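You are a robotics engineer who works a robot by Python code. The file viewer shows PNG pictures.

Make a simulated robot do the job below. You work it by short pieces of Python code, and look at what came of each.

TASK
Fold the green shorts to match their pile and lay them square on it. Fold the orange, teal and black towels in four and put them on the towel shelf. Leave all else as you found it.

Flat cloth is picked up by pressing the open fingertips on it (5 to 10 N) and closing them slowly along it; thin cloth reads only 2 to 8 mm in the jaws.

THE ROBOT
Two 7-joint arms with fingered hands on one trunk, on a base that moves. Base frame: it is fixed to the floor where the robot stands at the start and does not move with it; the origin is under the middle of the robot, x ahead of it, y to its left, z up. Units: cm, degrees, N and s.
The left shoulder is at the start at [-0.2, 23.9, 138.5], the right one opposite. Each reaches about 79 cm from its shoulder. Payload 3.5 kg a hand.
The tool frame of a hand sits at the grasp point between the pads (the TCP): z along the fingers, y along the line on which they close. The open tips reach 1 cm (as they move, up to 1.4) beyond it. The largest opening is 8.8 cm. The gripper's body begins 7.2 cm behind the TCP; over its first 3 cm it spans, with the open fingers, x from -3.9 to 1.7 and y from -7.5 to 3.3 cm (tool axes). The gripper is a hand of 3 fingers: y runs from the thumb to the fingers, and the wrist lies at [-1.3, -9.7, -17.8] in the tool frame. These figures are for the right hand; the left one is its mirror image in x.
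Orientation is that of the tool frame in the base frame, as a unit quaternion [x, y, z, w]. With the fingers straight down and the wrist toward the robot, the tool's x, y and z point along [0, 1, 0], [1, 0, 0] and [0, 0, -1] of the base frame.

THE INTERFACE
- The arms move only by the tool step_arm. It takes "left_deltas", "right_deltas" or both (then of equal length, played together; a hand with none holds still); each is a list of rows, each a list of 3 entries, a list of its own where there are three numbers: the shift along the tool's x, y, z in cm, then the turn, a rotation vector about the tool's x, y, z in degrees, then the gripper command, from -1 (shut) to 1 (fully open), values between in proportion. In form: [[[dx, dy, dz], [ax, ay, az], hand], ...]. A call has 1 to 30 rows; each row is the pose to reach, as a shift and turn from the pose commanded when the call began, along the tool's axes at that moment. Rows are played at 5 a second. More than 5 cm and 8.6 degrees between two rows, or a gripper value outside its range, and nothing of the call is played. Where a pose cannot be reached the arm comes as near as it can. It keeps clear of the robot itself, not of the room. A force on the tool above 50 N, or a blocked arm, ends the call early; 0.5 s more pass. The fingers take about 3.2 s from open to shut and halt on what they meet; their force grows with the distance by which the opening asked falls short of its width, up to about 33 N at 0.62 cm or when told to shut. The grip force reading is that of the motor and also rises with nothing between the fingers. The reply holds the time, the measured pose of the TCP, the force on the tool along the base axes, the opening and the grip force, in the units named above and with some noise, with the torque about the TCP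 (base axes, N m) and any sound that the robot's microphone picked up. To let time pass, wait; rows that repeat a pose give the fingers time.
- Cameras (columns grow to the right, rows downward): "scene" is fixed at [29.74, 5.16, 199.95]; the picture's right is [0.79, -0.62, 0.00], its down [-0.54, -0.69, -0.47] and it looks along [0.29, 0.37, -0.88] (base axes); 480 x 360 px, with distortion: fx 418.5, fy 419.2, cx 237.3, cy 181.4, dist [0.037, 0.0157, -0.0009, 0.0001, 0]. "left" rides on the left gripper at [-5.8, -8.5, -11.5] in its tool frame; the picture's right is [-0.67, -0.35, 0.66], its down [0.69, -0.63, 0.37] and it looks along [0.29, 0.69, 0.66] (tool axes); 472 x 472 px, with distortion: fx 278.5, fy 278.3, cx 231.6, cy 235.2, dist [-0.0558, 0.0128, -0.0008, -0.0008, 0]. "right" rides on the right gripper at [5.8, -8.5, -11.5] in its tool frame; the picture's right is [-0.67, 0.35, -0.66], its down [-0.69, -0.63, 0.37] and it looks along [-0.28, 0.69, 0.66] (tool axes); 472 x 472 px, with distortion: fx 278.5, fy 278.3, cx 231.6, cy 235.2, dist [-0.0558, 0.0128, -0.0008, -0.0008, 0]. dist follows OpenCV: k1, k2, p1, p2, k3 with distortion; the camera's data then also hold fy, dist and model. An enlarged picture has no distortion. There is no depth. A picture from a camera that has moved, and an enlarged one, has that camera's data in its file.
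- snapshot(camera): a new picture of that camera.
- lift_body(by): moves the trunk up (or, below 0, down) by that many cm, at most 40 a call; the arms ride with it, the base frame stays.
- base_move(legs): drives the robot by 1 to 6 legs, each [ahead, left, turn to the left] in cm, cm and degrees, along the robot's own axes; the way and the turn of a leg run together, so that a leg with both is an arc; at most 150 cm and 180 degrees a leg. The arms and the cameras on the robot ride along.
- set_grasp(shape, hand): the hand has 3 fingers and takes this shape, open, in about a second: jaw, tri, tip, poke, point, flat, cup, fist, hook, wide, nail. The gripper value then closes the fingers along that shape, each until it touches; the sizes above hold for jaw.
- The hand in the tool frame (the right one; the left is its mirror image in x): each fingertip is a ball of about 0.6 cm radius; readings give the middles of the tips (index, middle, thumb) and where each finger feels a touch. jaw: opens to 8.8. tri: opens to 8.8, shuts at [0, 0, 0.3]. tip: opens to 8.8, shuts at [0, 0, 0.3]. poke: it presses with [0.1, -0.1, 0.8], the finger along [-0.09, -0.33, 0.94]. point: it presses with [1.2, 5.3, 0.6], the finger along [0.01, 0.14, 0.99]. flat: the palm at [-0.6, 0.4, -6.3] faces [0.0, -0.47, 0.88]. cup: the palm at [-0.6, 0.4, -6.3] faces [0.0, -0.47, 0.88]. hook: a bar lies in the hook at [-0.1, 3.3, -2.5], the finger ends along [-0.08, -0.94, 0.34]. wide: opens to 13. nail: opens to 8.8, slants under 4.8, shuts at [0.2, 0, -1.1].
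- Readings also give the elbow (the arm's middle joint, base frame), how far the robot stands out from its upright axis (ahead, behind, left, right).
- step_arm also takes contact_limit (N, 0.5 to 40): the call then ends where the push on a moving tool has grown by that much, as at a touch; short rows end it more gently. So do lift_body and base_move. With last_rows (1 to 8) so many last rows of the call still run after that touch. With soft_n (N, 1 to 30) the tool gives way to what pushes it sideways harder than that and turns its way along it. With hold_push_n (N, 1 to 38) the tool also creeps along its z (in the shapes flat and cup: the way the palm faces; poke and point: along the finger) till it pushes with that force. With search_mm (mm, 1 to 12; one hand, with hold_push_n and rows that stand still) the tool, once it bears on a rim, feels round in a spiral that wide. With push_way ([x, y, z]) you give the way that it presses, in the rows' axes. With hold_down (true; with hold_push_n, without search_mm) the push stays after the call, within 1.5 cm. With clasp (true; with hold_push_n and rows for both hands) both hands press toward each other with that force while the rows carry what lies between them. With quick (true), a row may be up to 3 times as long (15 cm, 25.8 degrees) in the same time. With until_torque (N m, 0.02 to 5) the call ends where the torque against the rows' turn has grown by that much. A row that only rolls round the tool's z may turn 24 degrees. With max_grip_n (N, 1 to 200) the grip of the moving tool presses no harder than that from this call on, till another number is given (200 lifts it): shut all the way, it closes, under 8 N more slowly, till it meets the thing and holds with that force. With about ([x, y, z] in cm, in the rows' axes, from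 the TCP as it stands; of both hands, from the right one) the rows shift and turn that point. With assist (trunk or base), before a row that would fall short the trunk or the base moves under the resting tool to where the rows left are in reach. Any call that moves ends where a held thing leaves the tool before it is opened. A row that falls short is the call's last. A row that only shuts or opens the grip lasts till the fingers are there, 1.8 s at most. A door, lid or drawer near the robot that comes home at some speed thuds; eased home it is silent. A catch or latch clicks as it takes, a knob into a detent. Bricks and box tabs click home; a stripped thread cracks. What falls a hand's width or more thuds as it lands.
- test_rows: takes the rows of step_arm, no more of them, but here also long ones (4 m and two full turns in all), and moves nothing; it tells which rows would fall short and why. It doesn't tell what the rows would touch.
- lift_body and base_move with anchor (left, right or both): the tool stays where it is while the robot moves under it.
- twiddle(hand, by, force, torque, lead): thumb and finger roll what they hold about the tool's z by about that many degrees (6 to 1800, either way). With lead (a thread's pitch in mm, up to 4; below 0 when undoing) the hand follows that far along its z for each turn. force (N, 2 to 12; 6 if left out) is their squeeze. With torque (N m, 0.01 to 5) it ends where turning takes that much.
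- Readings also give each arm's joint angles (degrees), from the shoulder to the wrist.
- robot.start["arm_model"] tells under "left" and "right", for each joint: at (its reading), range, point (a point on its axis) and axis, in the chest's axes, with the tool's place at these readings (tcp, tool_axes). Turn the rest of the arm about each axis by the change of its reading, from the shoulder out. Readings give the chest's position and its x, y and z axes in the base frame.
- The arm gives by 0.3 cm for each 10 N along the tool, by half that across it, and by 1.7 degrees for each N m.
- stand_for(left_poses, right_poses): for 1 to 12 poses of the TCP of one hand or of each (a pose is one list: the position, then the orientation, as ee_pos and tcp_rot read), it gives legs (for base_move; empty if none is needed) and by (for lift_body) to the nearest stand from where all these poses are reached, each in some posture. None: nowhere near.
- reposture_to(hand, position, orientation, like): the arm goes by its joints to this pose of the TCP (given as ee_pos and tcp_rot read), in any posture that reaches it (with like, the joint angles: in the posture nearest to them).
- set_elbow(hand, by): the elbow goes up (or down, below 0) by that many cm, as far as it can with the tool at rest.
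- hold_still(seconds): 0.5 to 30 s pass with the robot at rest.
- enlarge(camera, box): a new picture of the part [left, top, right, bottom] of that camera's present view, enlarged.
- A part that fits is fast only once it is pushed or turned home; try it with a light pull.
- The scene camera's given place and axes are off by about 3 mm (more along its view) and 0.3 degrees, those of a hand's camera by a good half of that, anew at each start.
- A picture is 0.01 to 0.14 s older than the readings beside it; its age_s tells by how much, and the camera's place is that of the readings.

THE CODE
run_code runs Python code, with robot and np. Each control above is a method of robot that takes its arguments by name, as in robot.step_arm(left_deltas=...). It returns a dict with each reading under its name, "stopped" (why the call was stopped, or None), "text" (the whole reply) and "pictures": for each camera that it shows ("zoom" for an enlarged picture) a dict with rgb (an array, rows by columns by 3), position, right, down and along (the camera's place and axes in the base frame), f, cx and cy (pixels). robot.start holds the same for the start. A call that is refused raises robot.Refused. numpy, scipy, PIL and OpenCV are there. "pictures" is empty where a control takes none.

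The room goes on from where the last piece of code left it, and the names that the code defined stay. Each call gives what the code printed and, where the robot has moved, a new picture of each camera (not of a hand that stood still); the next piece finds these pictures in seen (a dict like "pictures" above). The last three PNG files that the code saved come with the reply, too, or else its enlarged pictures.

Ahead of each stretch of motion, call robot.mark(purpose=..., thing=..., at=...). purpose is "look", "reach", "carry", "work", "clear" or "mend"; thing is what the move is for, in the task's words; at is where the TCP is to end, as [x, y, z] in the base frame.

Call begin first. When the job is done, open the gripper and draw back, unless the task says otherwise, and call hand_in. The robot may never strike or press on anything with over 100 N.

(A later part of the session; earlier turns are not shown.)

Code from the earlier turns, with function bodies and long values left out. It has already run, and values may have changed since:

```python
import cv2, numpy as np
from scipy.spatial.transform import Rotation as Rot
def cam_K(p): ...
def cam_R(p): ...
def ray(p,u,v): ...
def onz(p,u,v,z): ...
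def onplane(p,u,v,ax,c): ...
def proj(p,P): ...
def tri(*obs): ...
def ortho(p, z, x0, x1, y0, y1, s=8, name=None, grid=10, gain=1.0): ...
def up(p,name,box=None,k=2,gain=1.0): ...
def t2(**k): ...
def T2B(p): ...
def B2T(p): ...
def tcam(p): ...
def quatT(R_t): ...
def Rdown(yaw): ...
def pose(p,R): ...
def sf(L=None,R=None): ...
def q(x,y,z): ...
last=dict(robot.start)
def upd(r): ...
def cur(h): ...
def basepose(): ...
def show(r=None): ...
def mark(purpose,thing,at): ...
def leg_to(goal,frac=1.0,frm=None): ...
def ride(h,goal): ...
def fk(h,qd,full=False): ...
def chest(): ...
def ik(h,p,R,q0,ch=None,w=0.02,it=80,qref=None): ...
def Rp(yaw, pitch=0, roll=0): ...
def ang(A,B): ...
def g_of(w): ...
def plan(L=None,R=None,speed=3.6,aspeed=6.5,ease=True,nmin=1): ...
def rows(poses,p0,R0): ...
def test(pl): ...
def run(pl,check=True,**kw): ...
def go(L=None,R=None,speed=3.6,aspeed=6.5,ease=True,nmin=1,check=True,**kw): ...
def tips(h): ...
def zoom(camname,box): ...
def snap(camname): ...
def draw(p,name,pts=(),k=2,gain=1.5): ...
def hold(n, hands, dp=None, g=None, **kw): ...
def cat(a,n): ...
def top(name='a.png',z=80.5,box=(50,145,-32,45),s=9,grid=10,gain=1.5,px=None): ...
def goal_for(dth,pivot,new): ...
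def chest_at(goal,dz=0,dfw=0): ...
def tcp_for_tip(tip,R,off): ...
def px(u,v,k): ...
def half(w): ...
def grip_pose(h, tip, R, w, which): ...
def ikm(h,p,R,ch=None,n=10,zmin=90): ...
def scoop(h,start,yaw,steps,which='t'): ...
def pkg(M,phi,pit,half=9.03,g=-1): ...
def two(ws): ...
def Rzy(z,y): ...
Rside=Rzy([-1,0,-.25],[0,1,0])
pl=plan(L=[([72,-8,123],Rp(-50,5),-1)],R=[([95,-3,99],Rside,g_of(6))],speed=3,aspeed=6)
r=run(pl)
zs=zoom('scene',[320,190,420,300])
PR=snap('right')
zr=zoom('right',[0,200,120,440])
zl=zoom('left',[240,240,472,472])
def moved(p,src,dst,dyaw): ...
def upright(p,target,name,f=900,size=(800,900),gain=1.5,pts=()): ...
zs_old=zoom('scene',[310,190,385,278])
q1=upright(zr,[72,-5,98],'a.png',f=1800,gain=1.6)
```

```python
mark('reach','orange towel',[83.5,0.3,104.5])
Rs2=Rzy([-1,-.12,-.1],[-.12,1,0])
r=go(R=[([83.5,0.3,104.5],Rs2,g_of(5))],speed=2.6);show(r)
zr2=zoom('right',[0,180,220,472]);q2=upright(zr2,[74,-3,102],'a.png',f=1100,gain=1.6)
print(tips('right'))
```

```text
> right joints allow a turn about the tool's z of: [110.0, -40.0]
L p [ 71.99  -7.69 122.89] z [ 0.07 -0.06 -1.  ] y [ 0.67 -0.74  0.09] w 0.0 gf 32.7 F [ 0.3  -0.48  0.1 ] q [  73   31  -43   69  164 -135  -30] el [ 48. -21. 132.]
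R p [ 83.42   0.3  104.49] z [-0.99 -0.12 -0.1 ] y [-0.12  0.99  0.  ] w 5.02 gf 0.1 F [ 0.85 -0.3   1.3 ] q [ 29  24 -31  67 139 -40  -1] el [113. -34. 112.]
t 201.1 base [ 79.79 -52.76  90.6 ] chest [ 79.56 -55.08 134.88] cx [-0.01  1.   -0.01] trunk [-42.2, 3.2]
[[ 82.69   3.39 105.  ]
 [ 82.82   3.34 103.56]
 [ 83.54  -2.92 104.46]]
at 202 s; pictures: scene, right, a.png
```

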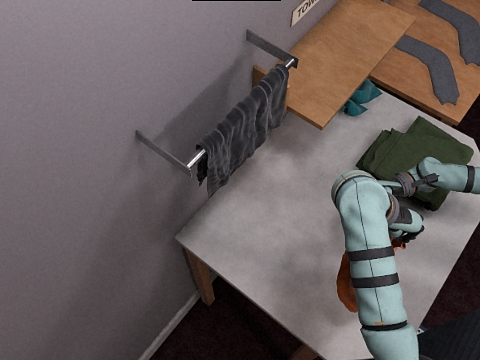

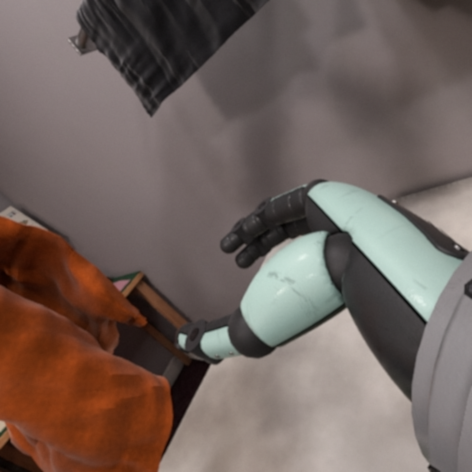

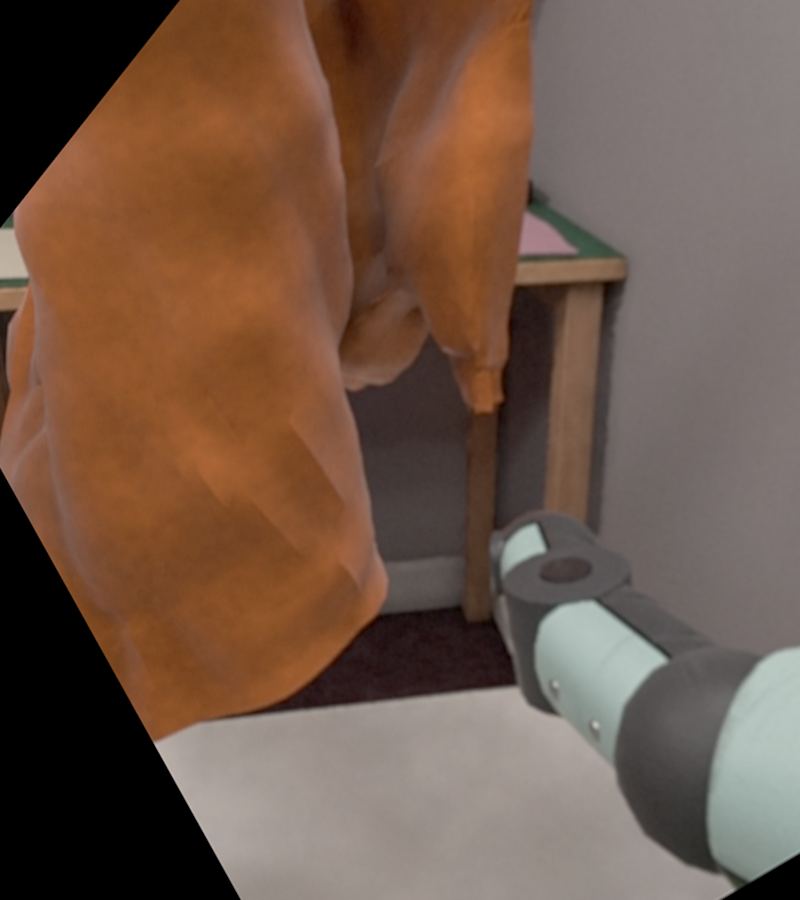

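```python
print('c1',tri((q1,603,213),(q2,484,412)),'lobe',tri((q1,438,410),(q2,387,595)))
print('c1 notch',tri((q1,565,137),(q2,445,350)))
zl=zoom('left',[240,240,472,472])
X=tri((q1,603,213),(q2,484,412))[0]
draw(zl,'b.png',[X,X+[0,0,3],X+[0,0,6]],k=1.6,gain=1.5)
draw(zoom('right',[90,270,170,350]),'a.png',k=1.8,gain=1.7)
```

```text
c1 (array([ 73.66,  -1.33, 102.68]), [0.25, 0.25]) lobe (array([75.43, -4.27, 99.53]), [0.73, 0.73])
c1 notch (array([ 73.35,  -2.07, 104.03]), [0.17, 0.17])
at 207 s; pictures: b.png, a.png
```

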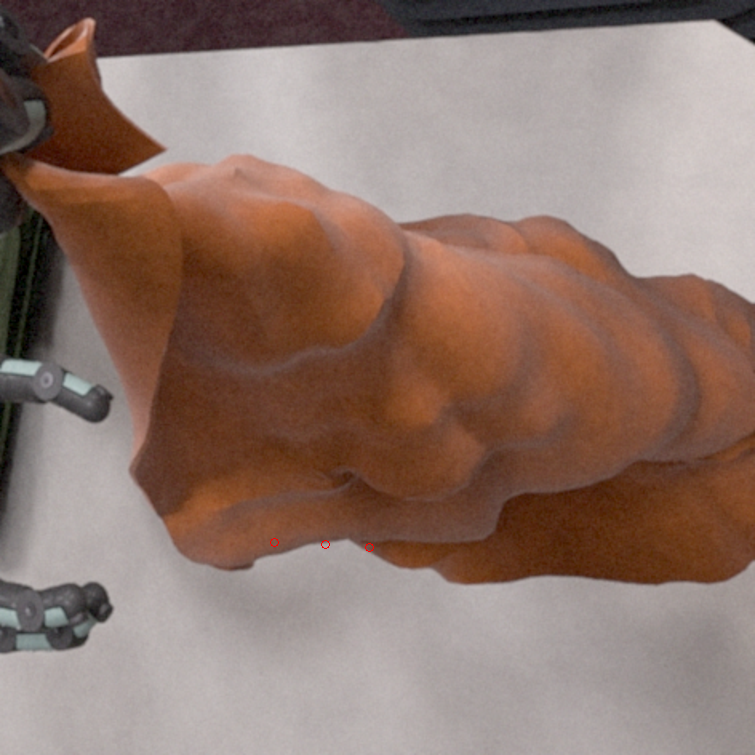

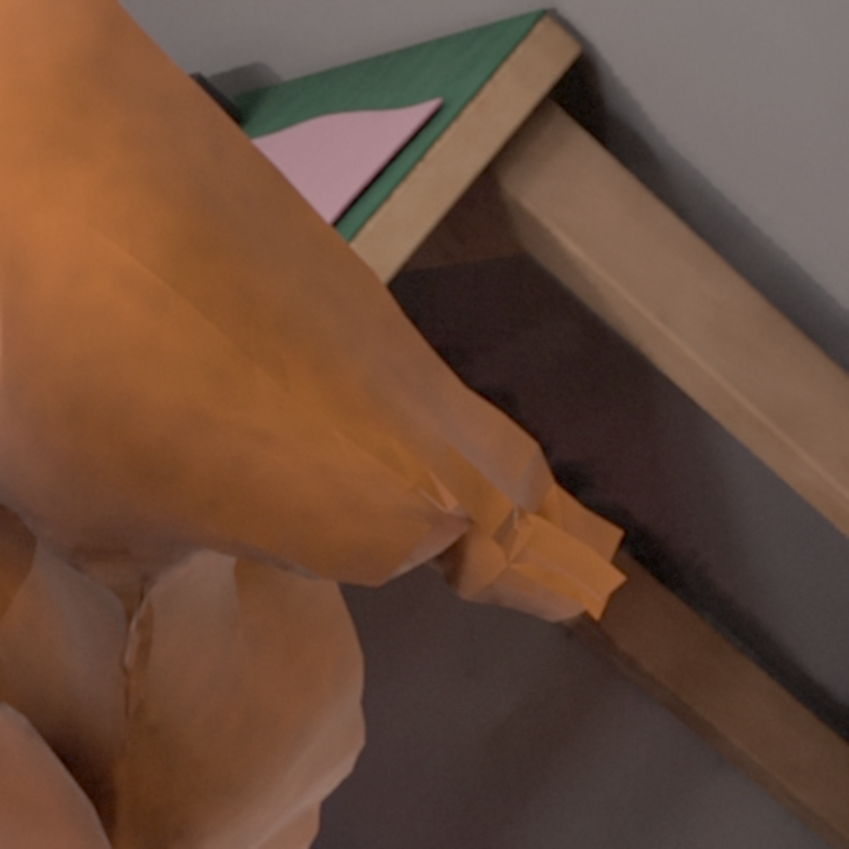

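```python
Rs3=Rzy([-1,-.45,-.08],[-.45,1,0])
tgt=np.array([73.5,-1.7,104.3])
mark('reach','orange towel',tgt)
r=go(R=[(tgt-Rs3[:,2]*5,Rs3,g_of(4.2)),(tgt,Rs3,g_of(4.2))],speed=1.6,aspeed=5);show(r);print(tips('right'))
zr3=zoom('right',[70,150,330,410]);draw(zr3,'a.png',k=1.8,gain=1.6)
zl=zoom('left',[240,300,412,472]);draw(zl,'b.png',k=1.6,gain=1.6)
```

```text
> right joints allow a turn about the tool's z of: [90.0, -10.0]
L p [ 71.93  -7.67 122.88] z [ 0.07 -0.06 -1.  ] y [ 0.67 -0.74  0.09] w 0.0 gf 32.6 F [ 0.06 -0.63  0.9 ] q [  73   31  -43   69  164 -135  -30] el [ 48. -21. 132.]
R p [ 73.56  -1.74 104.26] z [-0.91 -0.41 -0.07] y [-0.41  0.91 -0.  ] w 4.09 gf 0.1 F [0.85 0.11 1.3 ] q [ 40   7 -25  44 137 -64   2] el [103. -29. 113.]
t 210.4 base [ 79.78 -52.76  90.6 ] chest [ 79.5  -55.06 134.91] cx [-0.01  1.   -0.01] trunk [-42.2, 3.2]
[[ 72.11   0.6  104.79]
 [ 72.19   0.59 103.37]
 [ 74.43  -4.31 104.23]]
at 212 s; pictures: scene, right, a.png, b.png
```

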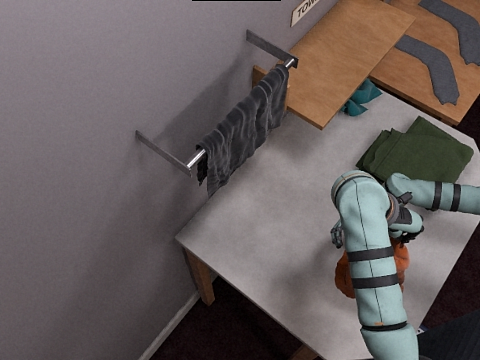

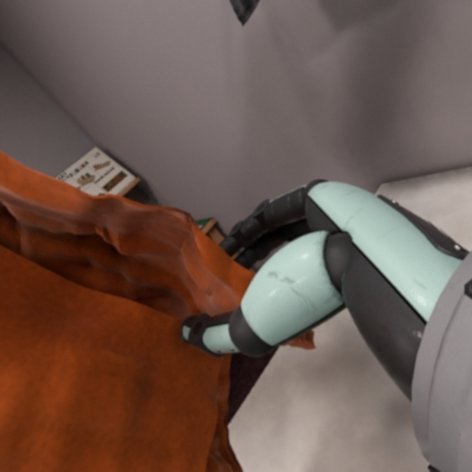

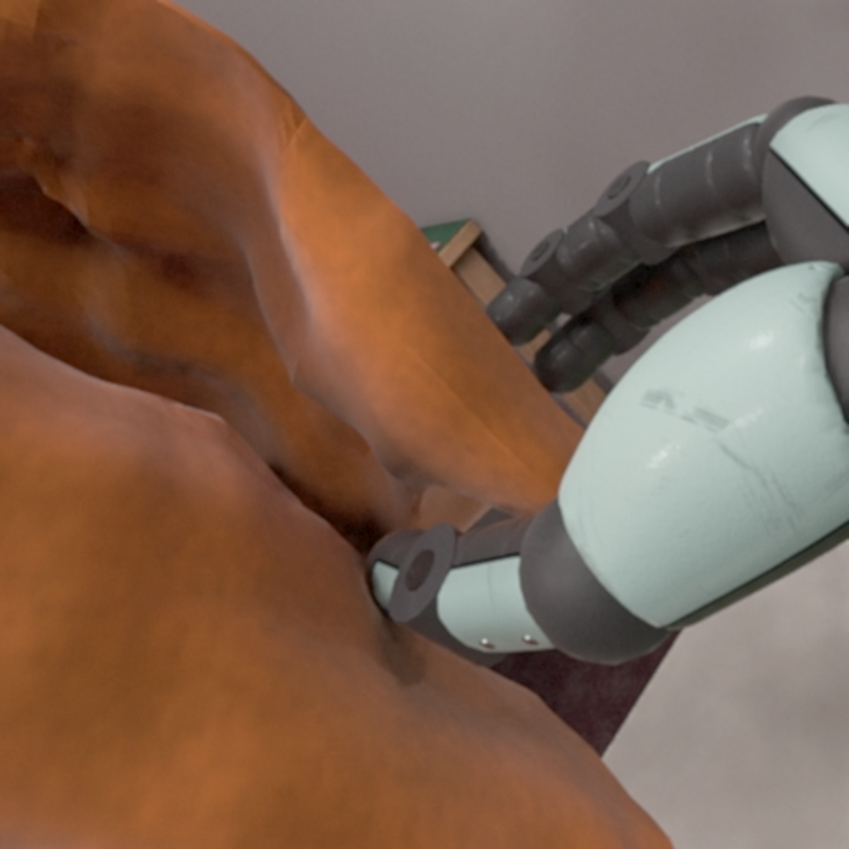

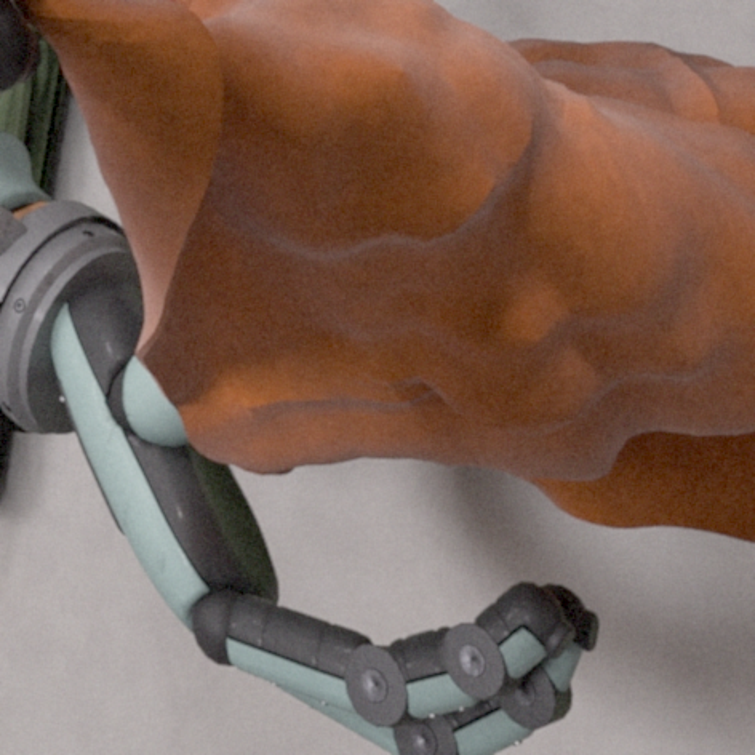

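```python
zr4=zoom('right',[260,300,340,380]);draw(zr4,'a.png',k=1.4,gain=1.6)
PR=snap('right')
print(tri((q2,484,412),(PR,314,343)),tri((q1,603,213),(PR,314,343)),tri((q1,603,213),(q2,484,412),(PR,314,343)))
print('upper kink',tri((q2,525,15),(zr3,*px(295,115,1.8))),'inner edge',tri((q2,380,160),(zr3,*px(297,378,1.8))))
q3=upright(PR,[74,-2,104],'b.png',f=600,gain=1.6,pts=[cur('right')[0]])
```

```text
(array([ 83.21,  -3.55, 106.5 ]), [0.09, 0.09]) (array([ 80.59,  -3.13, 103.82]), [0.62, 0.62]) (array([ 80.73,  -3.12, 104.47]), [0.95, 0.96, 0.65])
upper kink (array([ 77.44,  -1.64, 110.65]), [0.14, 0.14]) inner edge (array([ 78.3 ,  -3.96, 108.71]), [0.15, 0.15])
at 216 s; pictures: a.png, b.png
```

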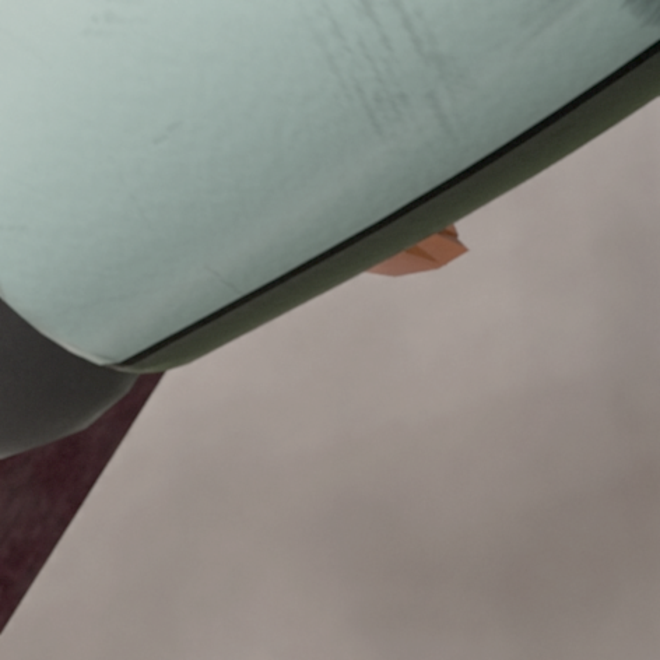

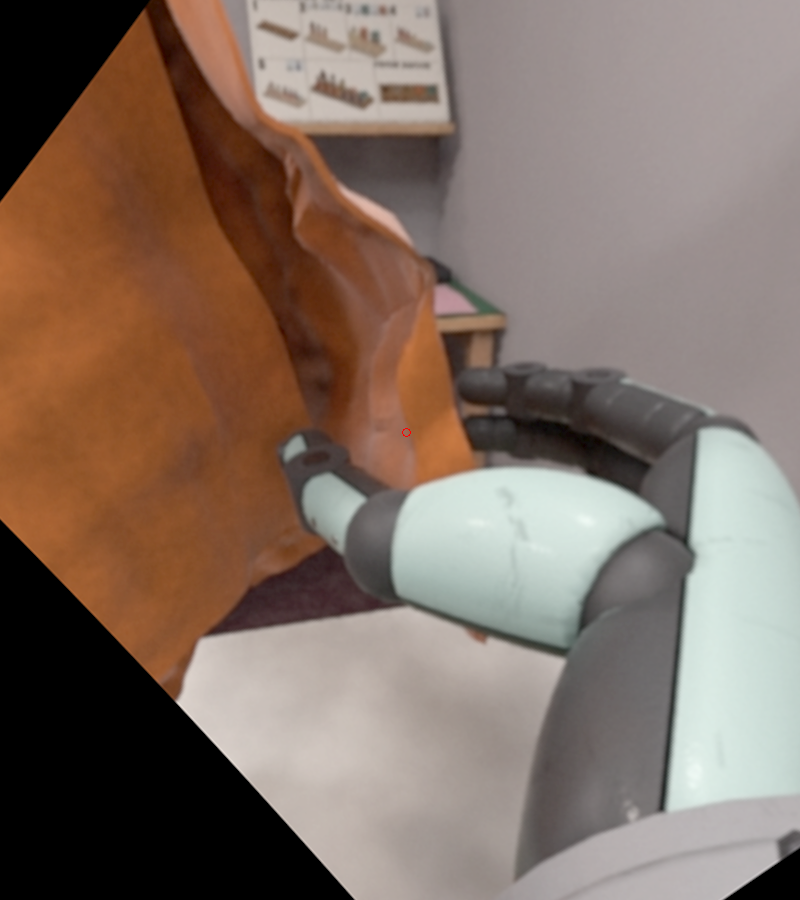

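```python
print([onplane(PR,314,343,0,u) for u in (75,77,79,81)])
tgt=np.array([76.8,-1.2,103.6])
mark('reach','orange towel',tgt)
r=go(R=[(tgt,Rs3,g_of(4.2))],speed=1.2,aspeed=5);show(r);print(tips('right'))
PR2=snap('right');PL2=snap('left')
q4=upright(PR2,[76,-2,104],'a.png',f=800,gain=1.6,pts=[cur('right')[0]])
draw(PL2,'b.png',k=2,gain=1.5)
```

```text
[array([75.  , -0.39, 97.59]), array([77.  , -1.13, 99.76]), array([ 79.  ,  -1.88, 101.93]), array([ 81.  ,  -2.63, 104.1 ])]
> right joints allow a turn about the tool's z of: [90.0, -10.0]
L p [ 71.94  -7.7  122.88] z [ 0.07 -0.06 -1.  ] y [ 0.67 -0.74  0.09] w 0.0 gf 33.3 F [-0.38 -0.73 -0.1 ] q [  73   31  -43   69  164 -135  -30] el [ 48. -21. 132.]
R p [ 76.8   -1.17 103.68] z [-0.91 -0.41 -0.07] y [-0.41  0.91 -0.  ] w 4.09 gf 0.0 F [ 1.59 -0.68  0.9 ] q [ 40  10 -23  42 139 -69   2] el [105. -29. 114.]
t 217.1 base [ 79.79 -52.76  90.6 ] chest [ 79.52 -55.08 134.91] cx [-0.01  1.   -0.01] trunk [-42.2, 3.2]
[[ 75.35   1.17 104.21]
 [ 75.44   1.16 102.79]
 [ 77.69  -3.73 103.64]]
at 218 s; pictures: scene, right, a.png, b.png
```

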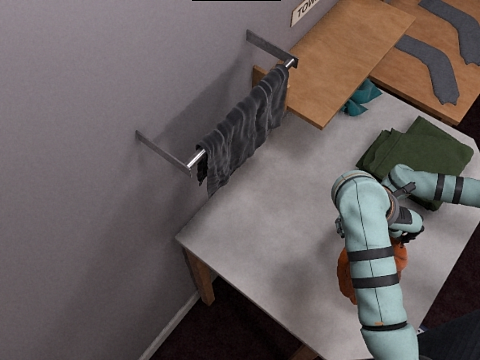

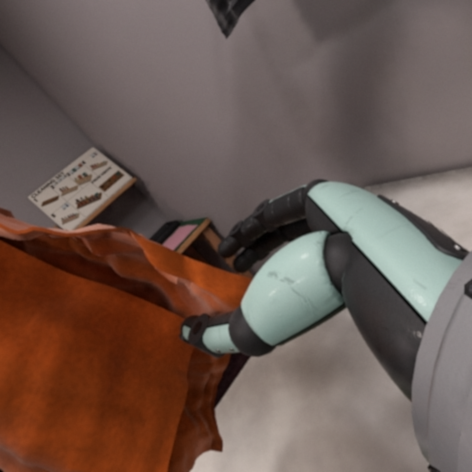

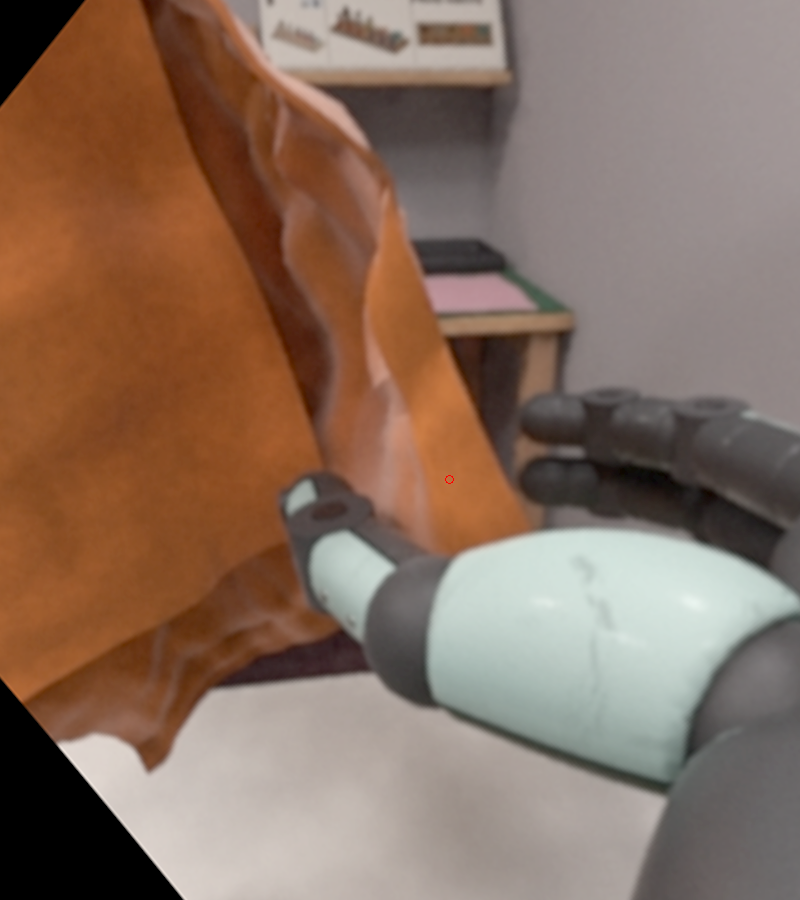

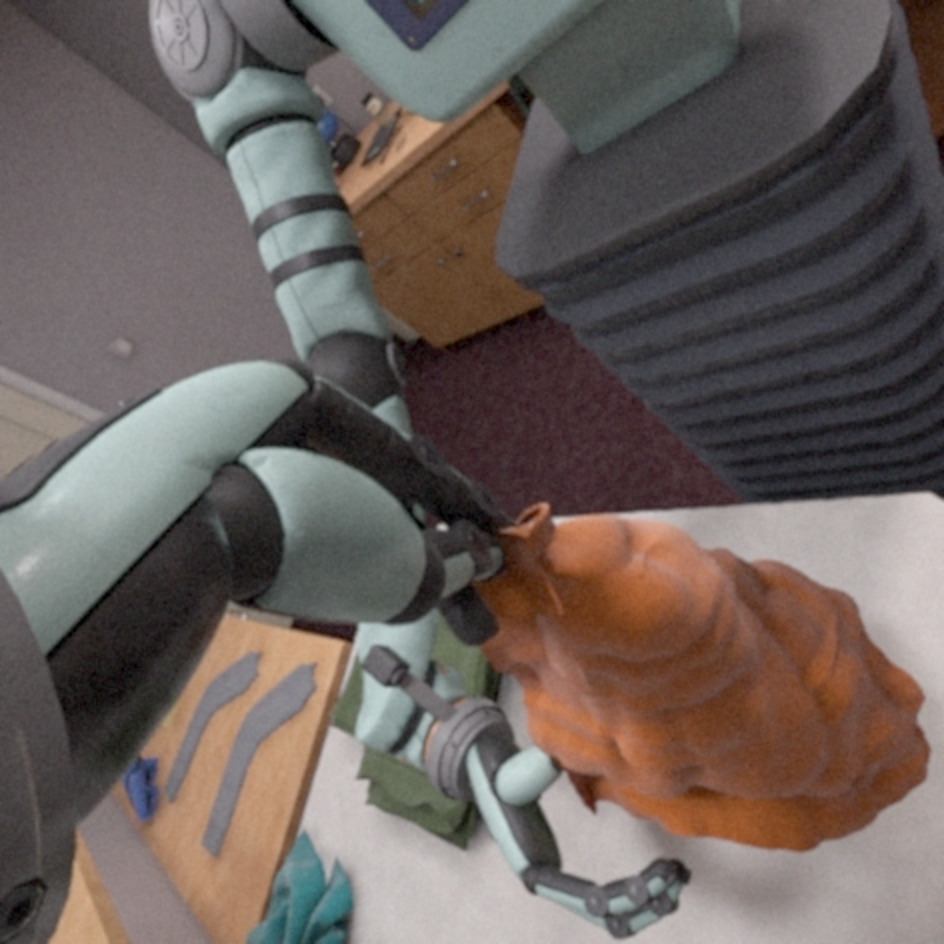

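```python
PL2=snap('left');zl=zoom('left',[250,350,350,450]);zr=zoom('right',[150,220,290,360])
print([onz(PL2,297,405,z) for z in (99,101,103)]);print(last['left_fingertips'])
draw(zl,'a.png',k=1.5,gain=1.6);draw(zr,'b.png',k=1.5,gain=1.6)
draw(zoom('left',[200,230,300,330]),'c.png',k=1.5,gain=1.8)
```

```text
[array([82.47,  0.36, 99.  ]), array([ 81.24,   0.07, 101.  ]), array([ 80.  ,  -0.23, 103.  ])]
[[-0.63, 1.01, 0.45], [0.86, -1.14, -0.39], [-0.1, 0.58, -0.07]]
at 218 s; pictures: a.png, b.png, c.png
```

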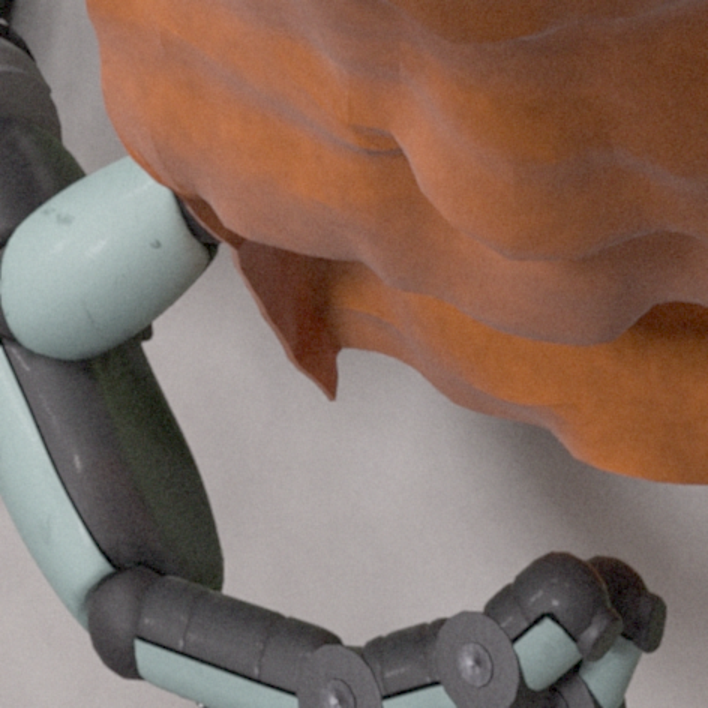

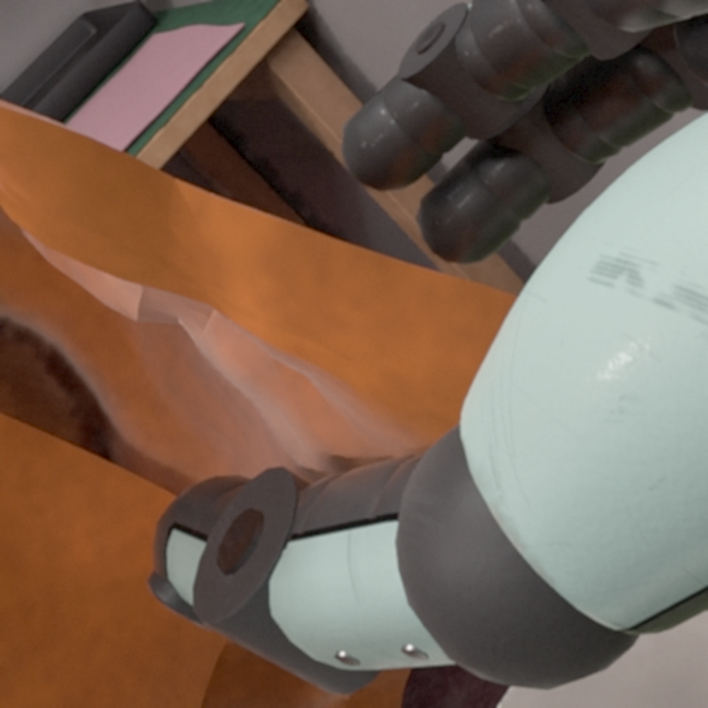

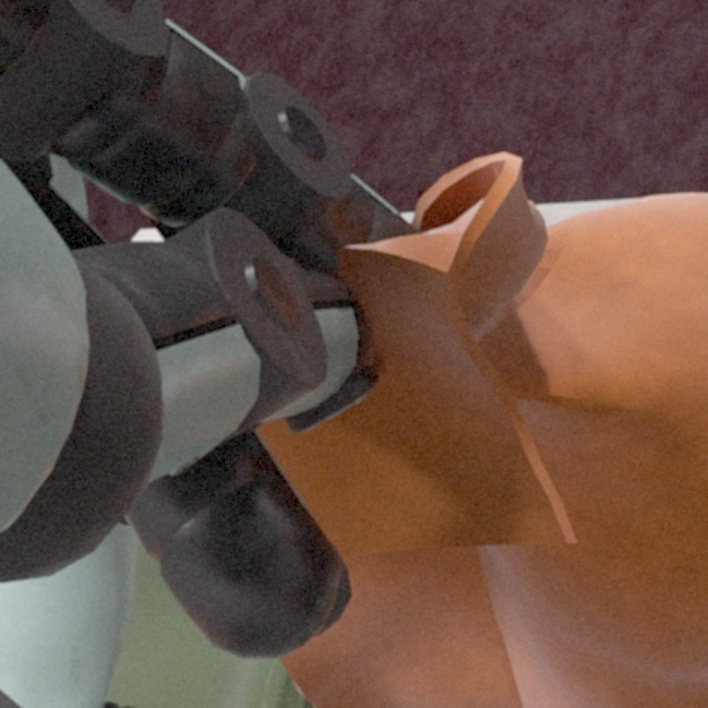

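```python
tgt=np.array([78.8,-0.9,103.4])
mark('reach','orange towel',tgt)
pl=plan(R=[(tgt,Rs3,g_of(3.6))],speed=1.0,nmin=3);pl['right']+=[(tgt,Rs3,g) for g in np.linspace(g_of(3.6),-1,7)[1:]]+[(tgt,Rs3,-1)]*3
r=run(pl,max_grip_n=14);show(r);print(last['right_fingertips'])
zl=zoom('left',[250,340,360,450]);zr=zoom('right',[130,200,330,400]);draw(zl,'a.png',k=1.5,gain=1.6);draw(zr,'b.png',k=1.5,gain=1.6)
```

```text
> right joints allow a turn about the tool's z of: [90.0, -10.0]
L p [ 71.95  -7.69 122.88] z [ 0.07 -0.06 -1.  ] y [ 0.67 -0.74  0.09] w 0.0 gf 32.9 F [-0.4  -0.83 -0.1 ] q [  73   31  -43   69  164 -135  -30] el [ 48. -21. 132.]
R p [ 78.85  -0.96 103.37] z [-0.91 -0.41 -0.07] y [-0.41  0.91 -0.  ] w 0.75 gf 13.7 F [ 0.78 -0.18  0.8 ] q [ 40  11 -22  41 141 -72   2] el [105. -29. 114.]
t 221.9 base [ 79.79 -52.76  90.6 ] chest [ 79.53 -55.09 134.91] cx [-0.01  1.   -0.01] trunk [-42.2, 3.2]
[[0.43, 0.82, 0.35], [-0.89, 0.73, 0.26], [-0.05, -0.29, -0.01]]
at 222 s; pictures: scene, right, a.png, b.png
```

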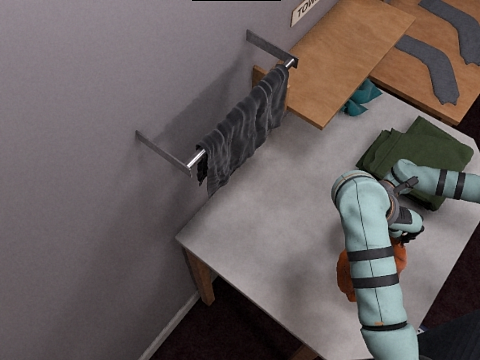

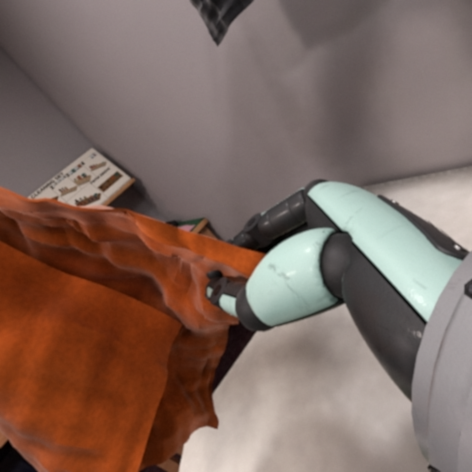

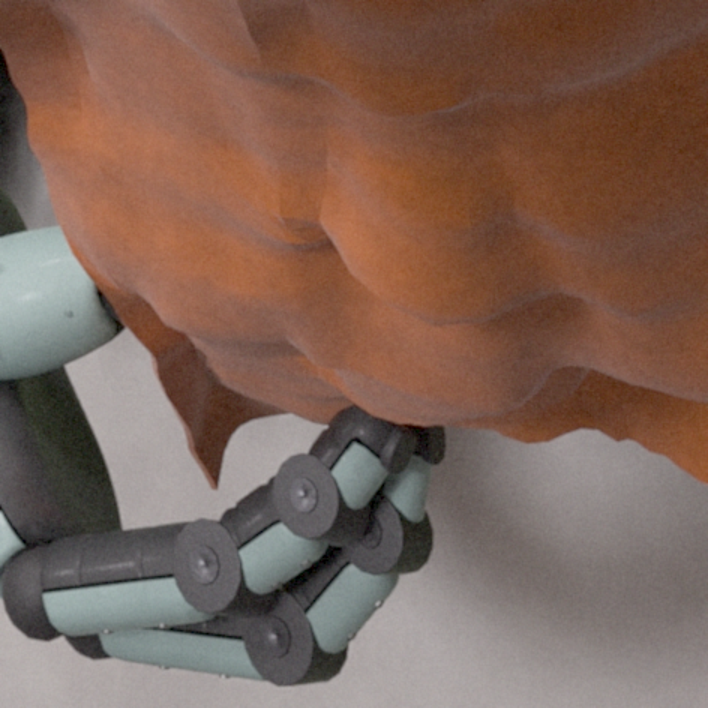

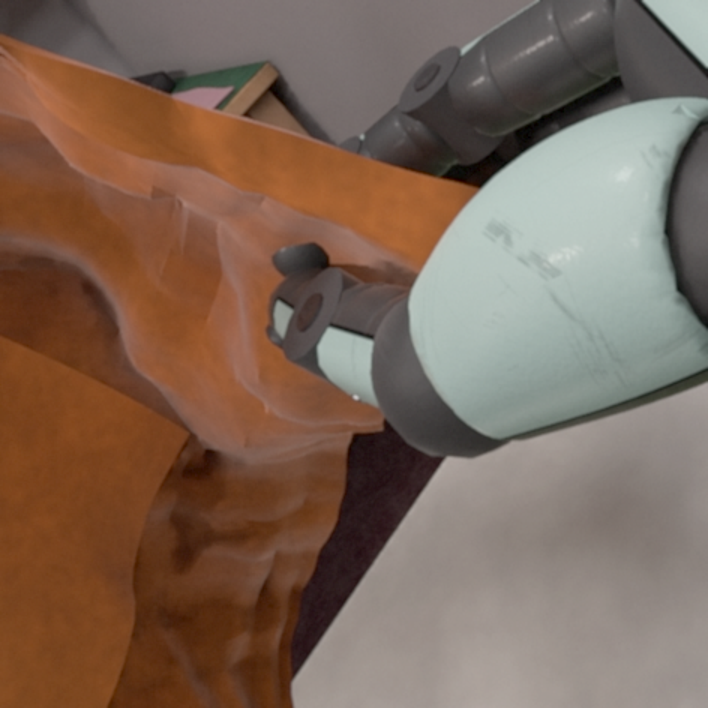

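```python
mark('work','orange towel',[91,-5,115])
pl=plan(L=[([68,-6,115.5],Rp(-50,5),-1)],R=[([90.5,-5,115.5],Rp(92,10,10),-1)],speed=2,aspeed=5.5);print(len(pl['left']),test(pl))
print(Rp(92,10,10)[:,2])
r=run(pl);show(r)
draw(zoom('scene',[300,150,460,320]),'a.png',k=2,gain=1.6)
```

```text
16 every row is in reach
[-0.18  0.16 -0.97]
> left joints allow a turn about the tool's z of: [0.0, -230.0]
> right joints allow a turn about the tool's z of: [40.0, -300.0]
L p [ 68.08  -5.99 115.49] z [ 0.06 -0.07 -1.  ] y [ 0.64 -0.76  0.09] w 0.0 gf 33.0 F [ 1.2  -0.59 -0.8 ] q [  67   30  -43   62  159 -139  -40] el [ 48. -22. 128.]
R p [ 90.55  -5.01 115.48] z [-0.18  0.17 -0.97] y [-0.03  0.98  0.18] w 0.58 gf 13.7 F [-0.42  0.82  0.2 ] q [ 51  51 -50 123  60 -94 103] el [122. -28. 126.]
t 225.9 base [ 79.79 -52.76  90.6 ] chest [ 79.58 -55.11 134.86] cx [-0.01  1.   -0.01] trunk [-42.2, 3.2]
at 227 s; pictures: scene, right, left, a.png
```

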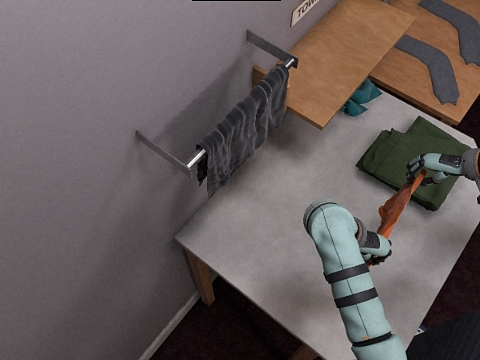

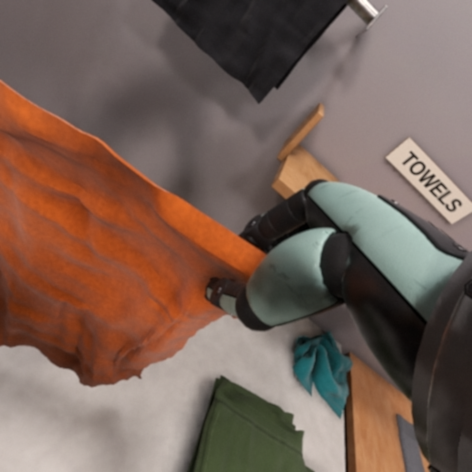

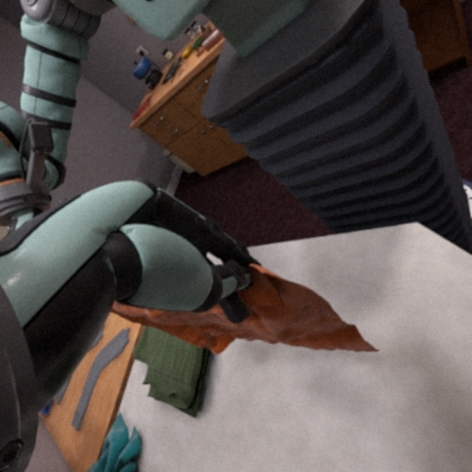

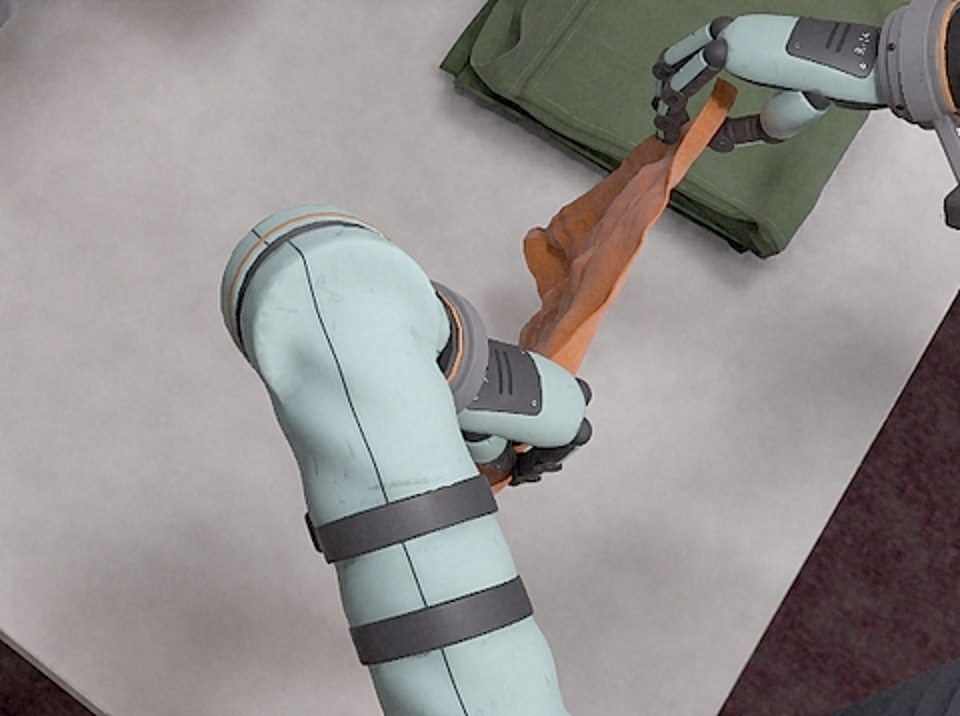

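```python
PL,PR=snap('left'),snap('right');zs=zoom('scene',[300,150,460,320])
print('bottom R',tri((PR,141,378),(PL,213,353)),tri((PR,85,385),(PL,215,352),(zs,*px(525,245,2))))
print('bottom L',[onplane(PL,378,351,1,v) for v in (-7,-6,-5,-4)])
print('top R corner',[onplane(zs,*px(725,82,2),1,v) for v in (-6,-5)])
upright(PR,[80,-5,103],'a.png',f=500,size=(900,900),gain=1.5)
draw(zoom('left',[100,240,400,380]),'b.png',k=2,gain=1.7)
```

```text
bottom R (array([93.6 , -1.96, 93.64]), [0.09, 0.09]) (array([90.23, -3.02, 95.47]), [3.13, 0.96, 2.2])
bottom L [array([72.03, -7.  , 82.89]), array([68.74, -6.  , 92.76]), array([ 65.45,  -5.  , 102.62]), array([ 62.16,  -4.  , 112.49])]
top R corner [array([122.06,  -6.  ,  80.49]), array([100.34,  -5.  , 108.71])]
at 227 s; pictures: a.png, b.png
```

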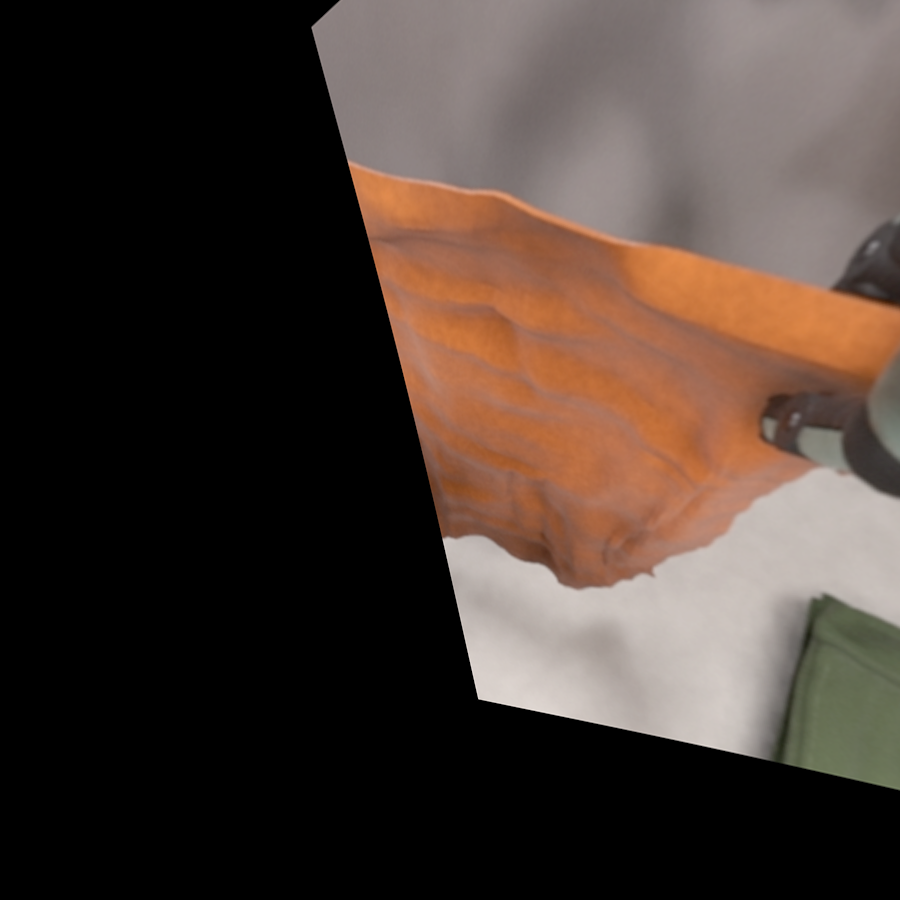

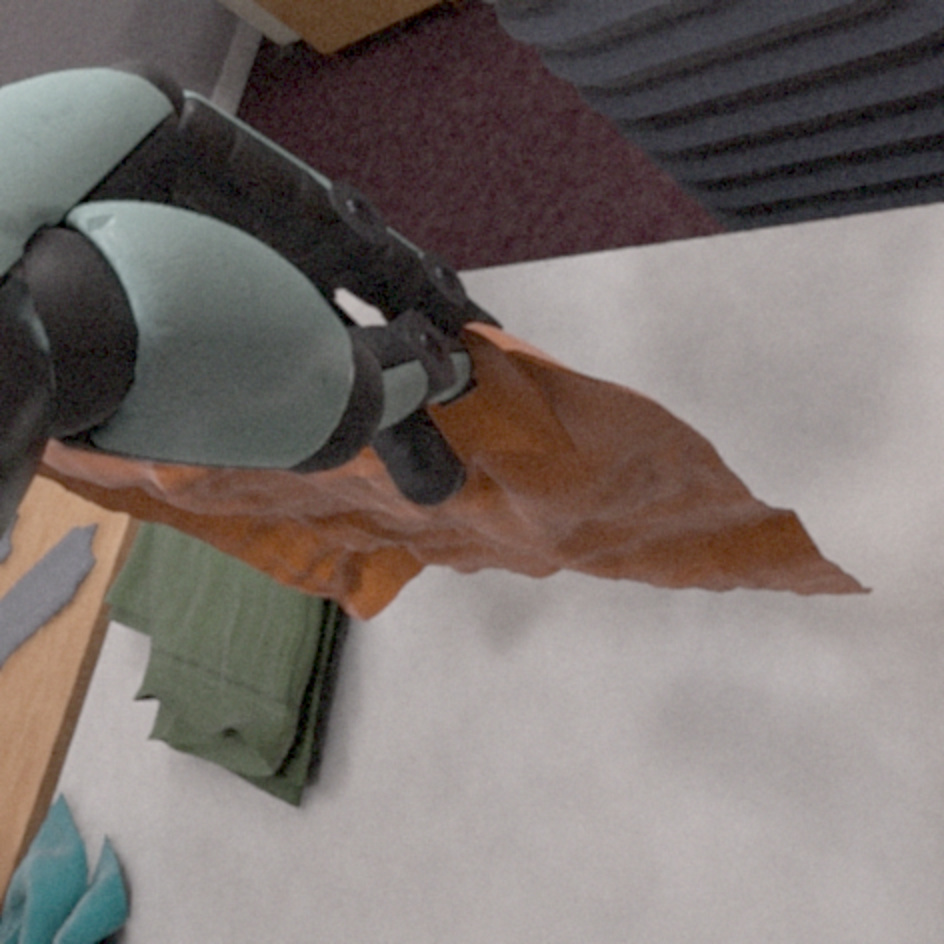

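```python
mark('work','orange towel',[90.7,-21,87])
r=upd(robot.lift_body(by=-10.5));show(r)
RL,RR=Rp(-50,5),Rp(92,10,10)
ws=[(-2.5,104.5),(-5,101.6),(-12,95),(-21,87.3)]
pl=plan(L=[([67.8,v-.5,z],RL,-1) for v,z in ws],R=[([90.7,v,z],RR,-1) for v,z in ws],speed=2.0);print(len(pl['left']),test(pl))
r=run(pl);show(r)
_=top(name='a.png',box=(58,102,-28,12),s=20,grid=5,gain=1.5,z=80.4)
```

```text
L p [ 67.98  -6.01 105.15] z [ 0.05 -0.06 -1.  ] y [ 0.65 -0.76  0.08] w 0.0 gf 33.0 F [ 1.47 -0.75 -2.1 ] q [  72   38  -53   69  161 -127  -47] el [ 45. -21. 119.]
R p [ 90.54  -5.1  105.07] z [-0.18  0.17 -0.97] y [-0.03  0.98  0.17] w 0.58 gf 13.7 F [-1.    0.13  0.9 ] q [  47   47  -41  126   62 -103  102] el [121. -27. 111.]
t 229.1 base [ 79.78 -52.76  90.6 ] chest [ 79.53 -53.65 124.26] cx [-0.01  1.   -0.05] trunk [-31.7, 13.7]
16 every row is in reach
> left joints allow a turn about the tool's z of: [180.0, -170.0]
> right joints allow a turn about the tool's z of: [70.0, -230.0]
L p [ 67.88 -21.5   87.16] z [ 0.06 -0.07 -1.  ] y [ 0.64 -0.77  0.09] w 0.0 gf 2.5 F [-0.97 -1.52 -0.1 ] q [  38   40  -50   99  128 -107  -53] el [ 40. -31. 106.]
R p [ 90.63 -20.93  87.12] z [-0.18  0.16 -0.97] y [-0.03  0.98  0.17] w 0.58 gf 13.8 F [-0.63 -0.06  0.9 ] q [ 15  46 -62 135  13 -89 107] el [123. -42. 102.]
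t 234.3 base [ 79.79 -52.76  90.6 ] chest [ 79.53 -53.82 124.21] cx [-0.01  1.   -0.05] trunk [-31.7, 13.7]
at 234 s; pictures: scene, right, left, a.png
```

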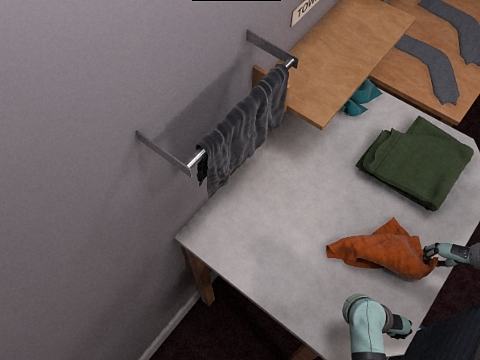

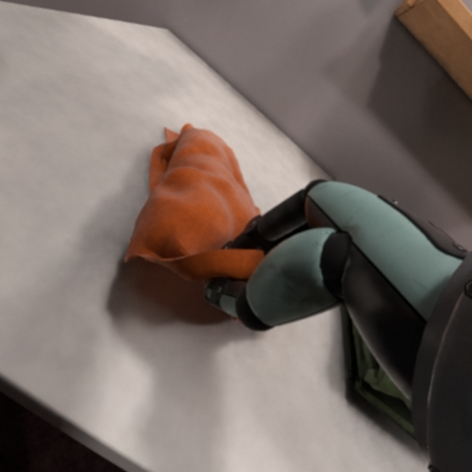

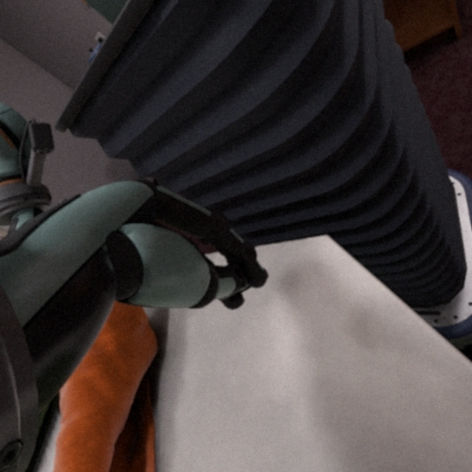

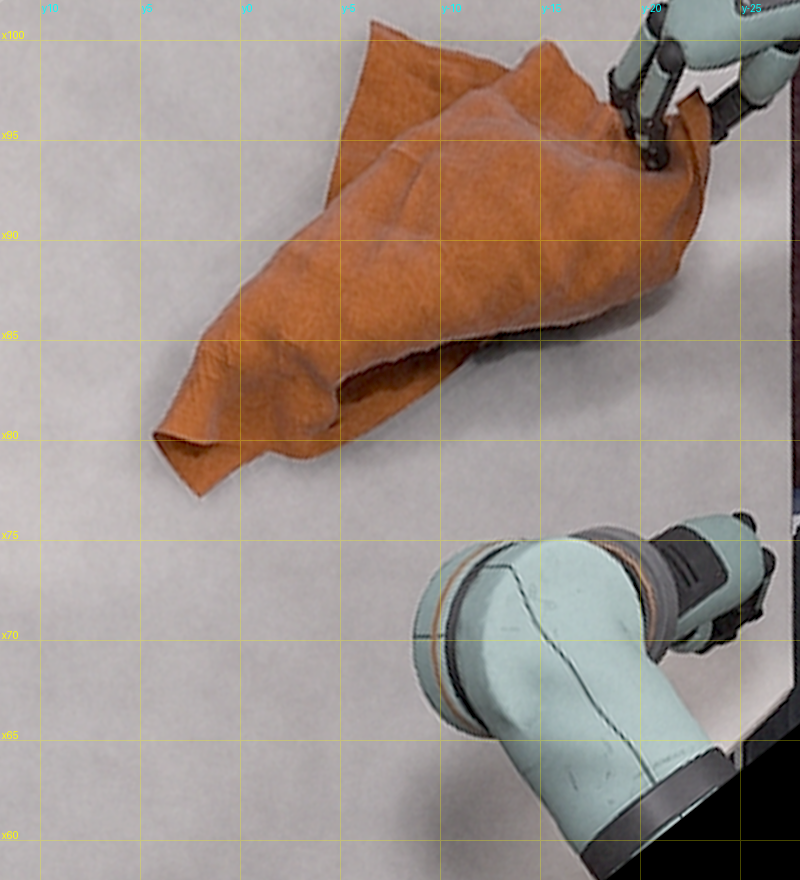

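```python
RsL=Rzy([1,0.1,-.2],[-.1,1,0])
mark('mend','orange towel',[62,-3,101])
pl=plan(L=[([63,-14,96],Rp(25,5,0),g_of(4.5)),([62,-3,101],RsL,g_of(4.5))],R=[([88,-12,104],Rp(92,10,-5),-1),([86,-6,119],Rp(92,10,-25),-1)],speed=3,aspeed=7.5);print(len(pl['left']),test(pl))
r=run(pl);show(r)
zs=zoom('scene',[330,130,440,260]);draw(zs,'a.png',k=2.2,gain=1.6)
PL=snap('left');ql=upright(PL,[84,-6,103],'b.png',f=700,gain=1.6)
```

```text
25 every row is in reach
> left joints allow a turn about the tool's z of: [90.0, -130.0]
> right joints allow a turn about the tool's z of: [60.0, -130.0]
L p [ 62.03  -2.93 100.94] z [ 0.98  0.09 -0.19] y [-0.1  1.  -0. ] w 4.35 gf 0.1 F [ 0.42 -0.82 -0.5 ] q [ 14  43 -18 100 111 -32  32] el [ 36. -42. 103.]
R p [ 86.1   -6.12 119.07] z [ 0.42  0.17 -0.89] y [-0.03  0.98  0.18] w 0.58 gf 14.3 F [-0.94 -0.09 -0.7 ] q [ 113   42  -85  113  109 -127  129] el [109. -21. 139.]
t 241.6 base [ 79.79 -52.76  90.6 ] chest [ 79.41 -53.76 124.27] cx [-0.01  1.   -0.05] trunk [-31.7, 13.7]
at 243 s; pictures: scene, right, left, a.png, b.png
```

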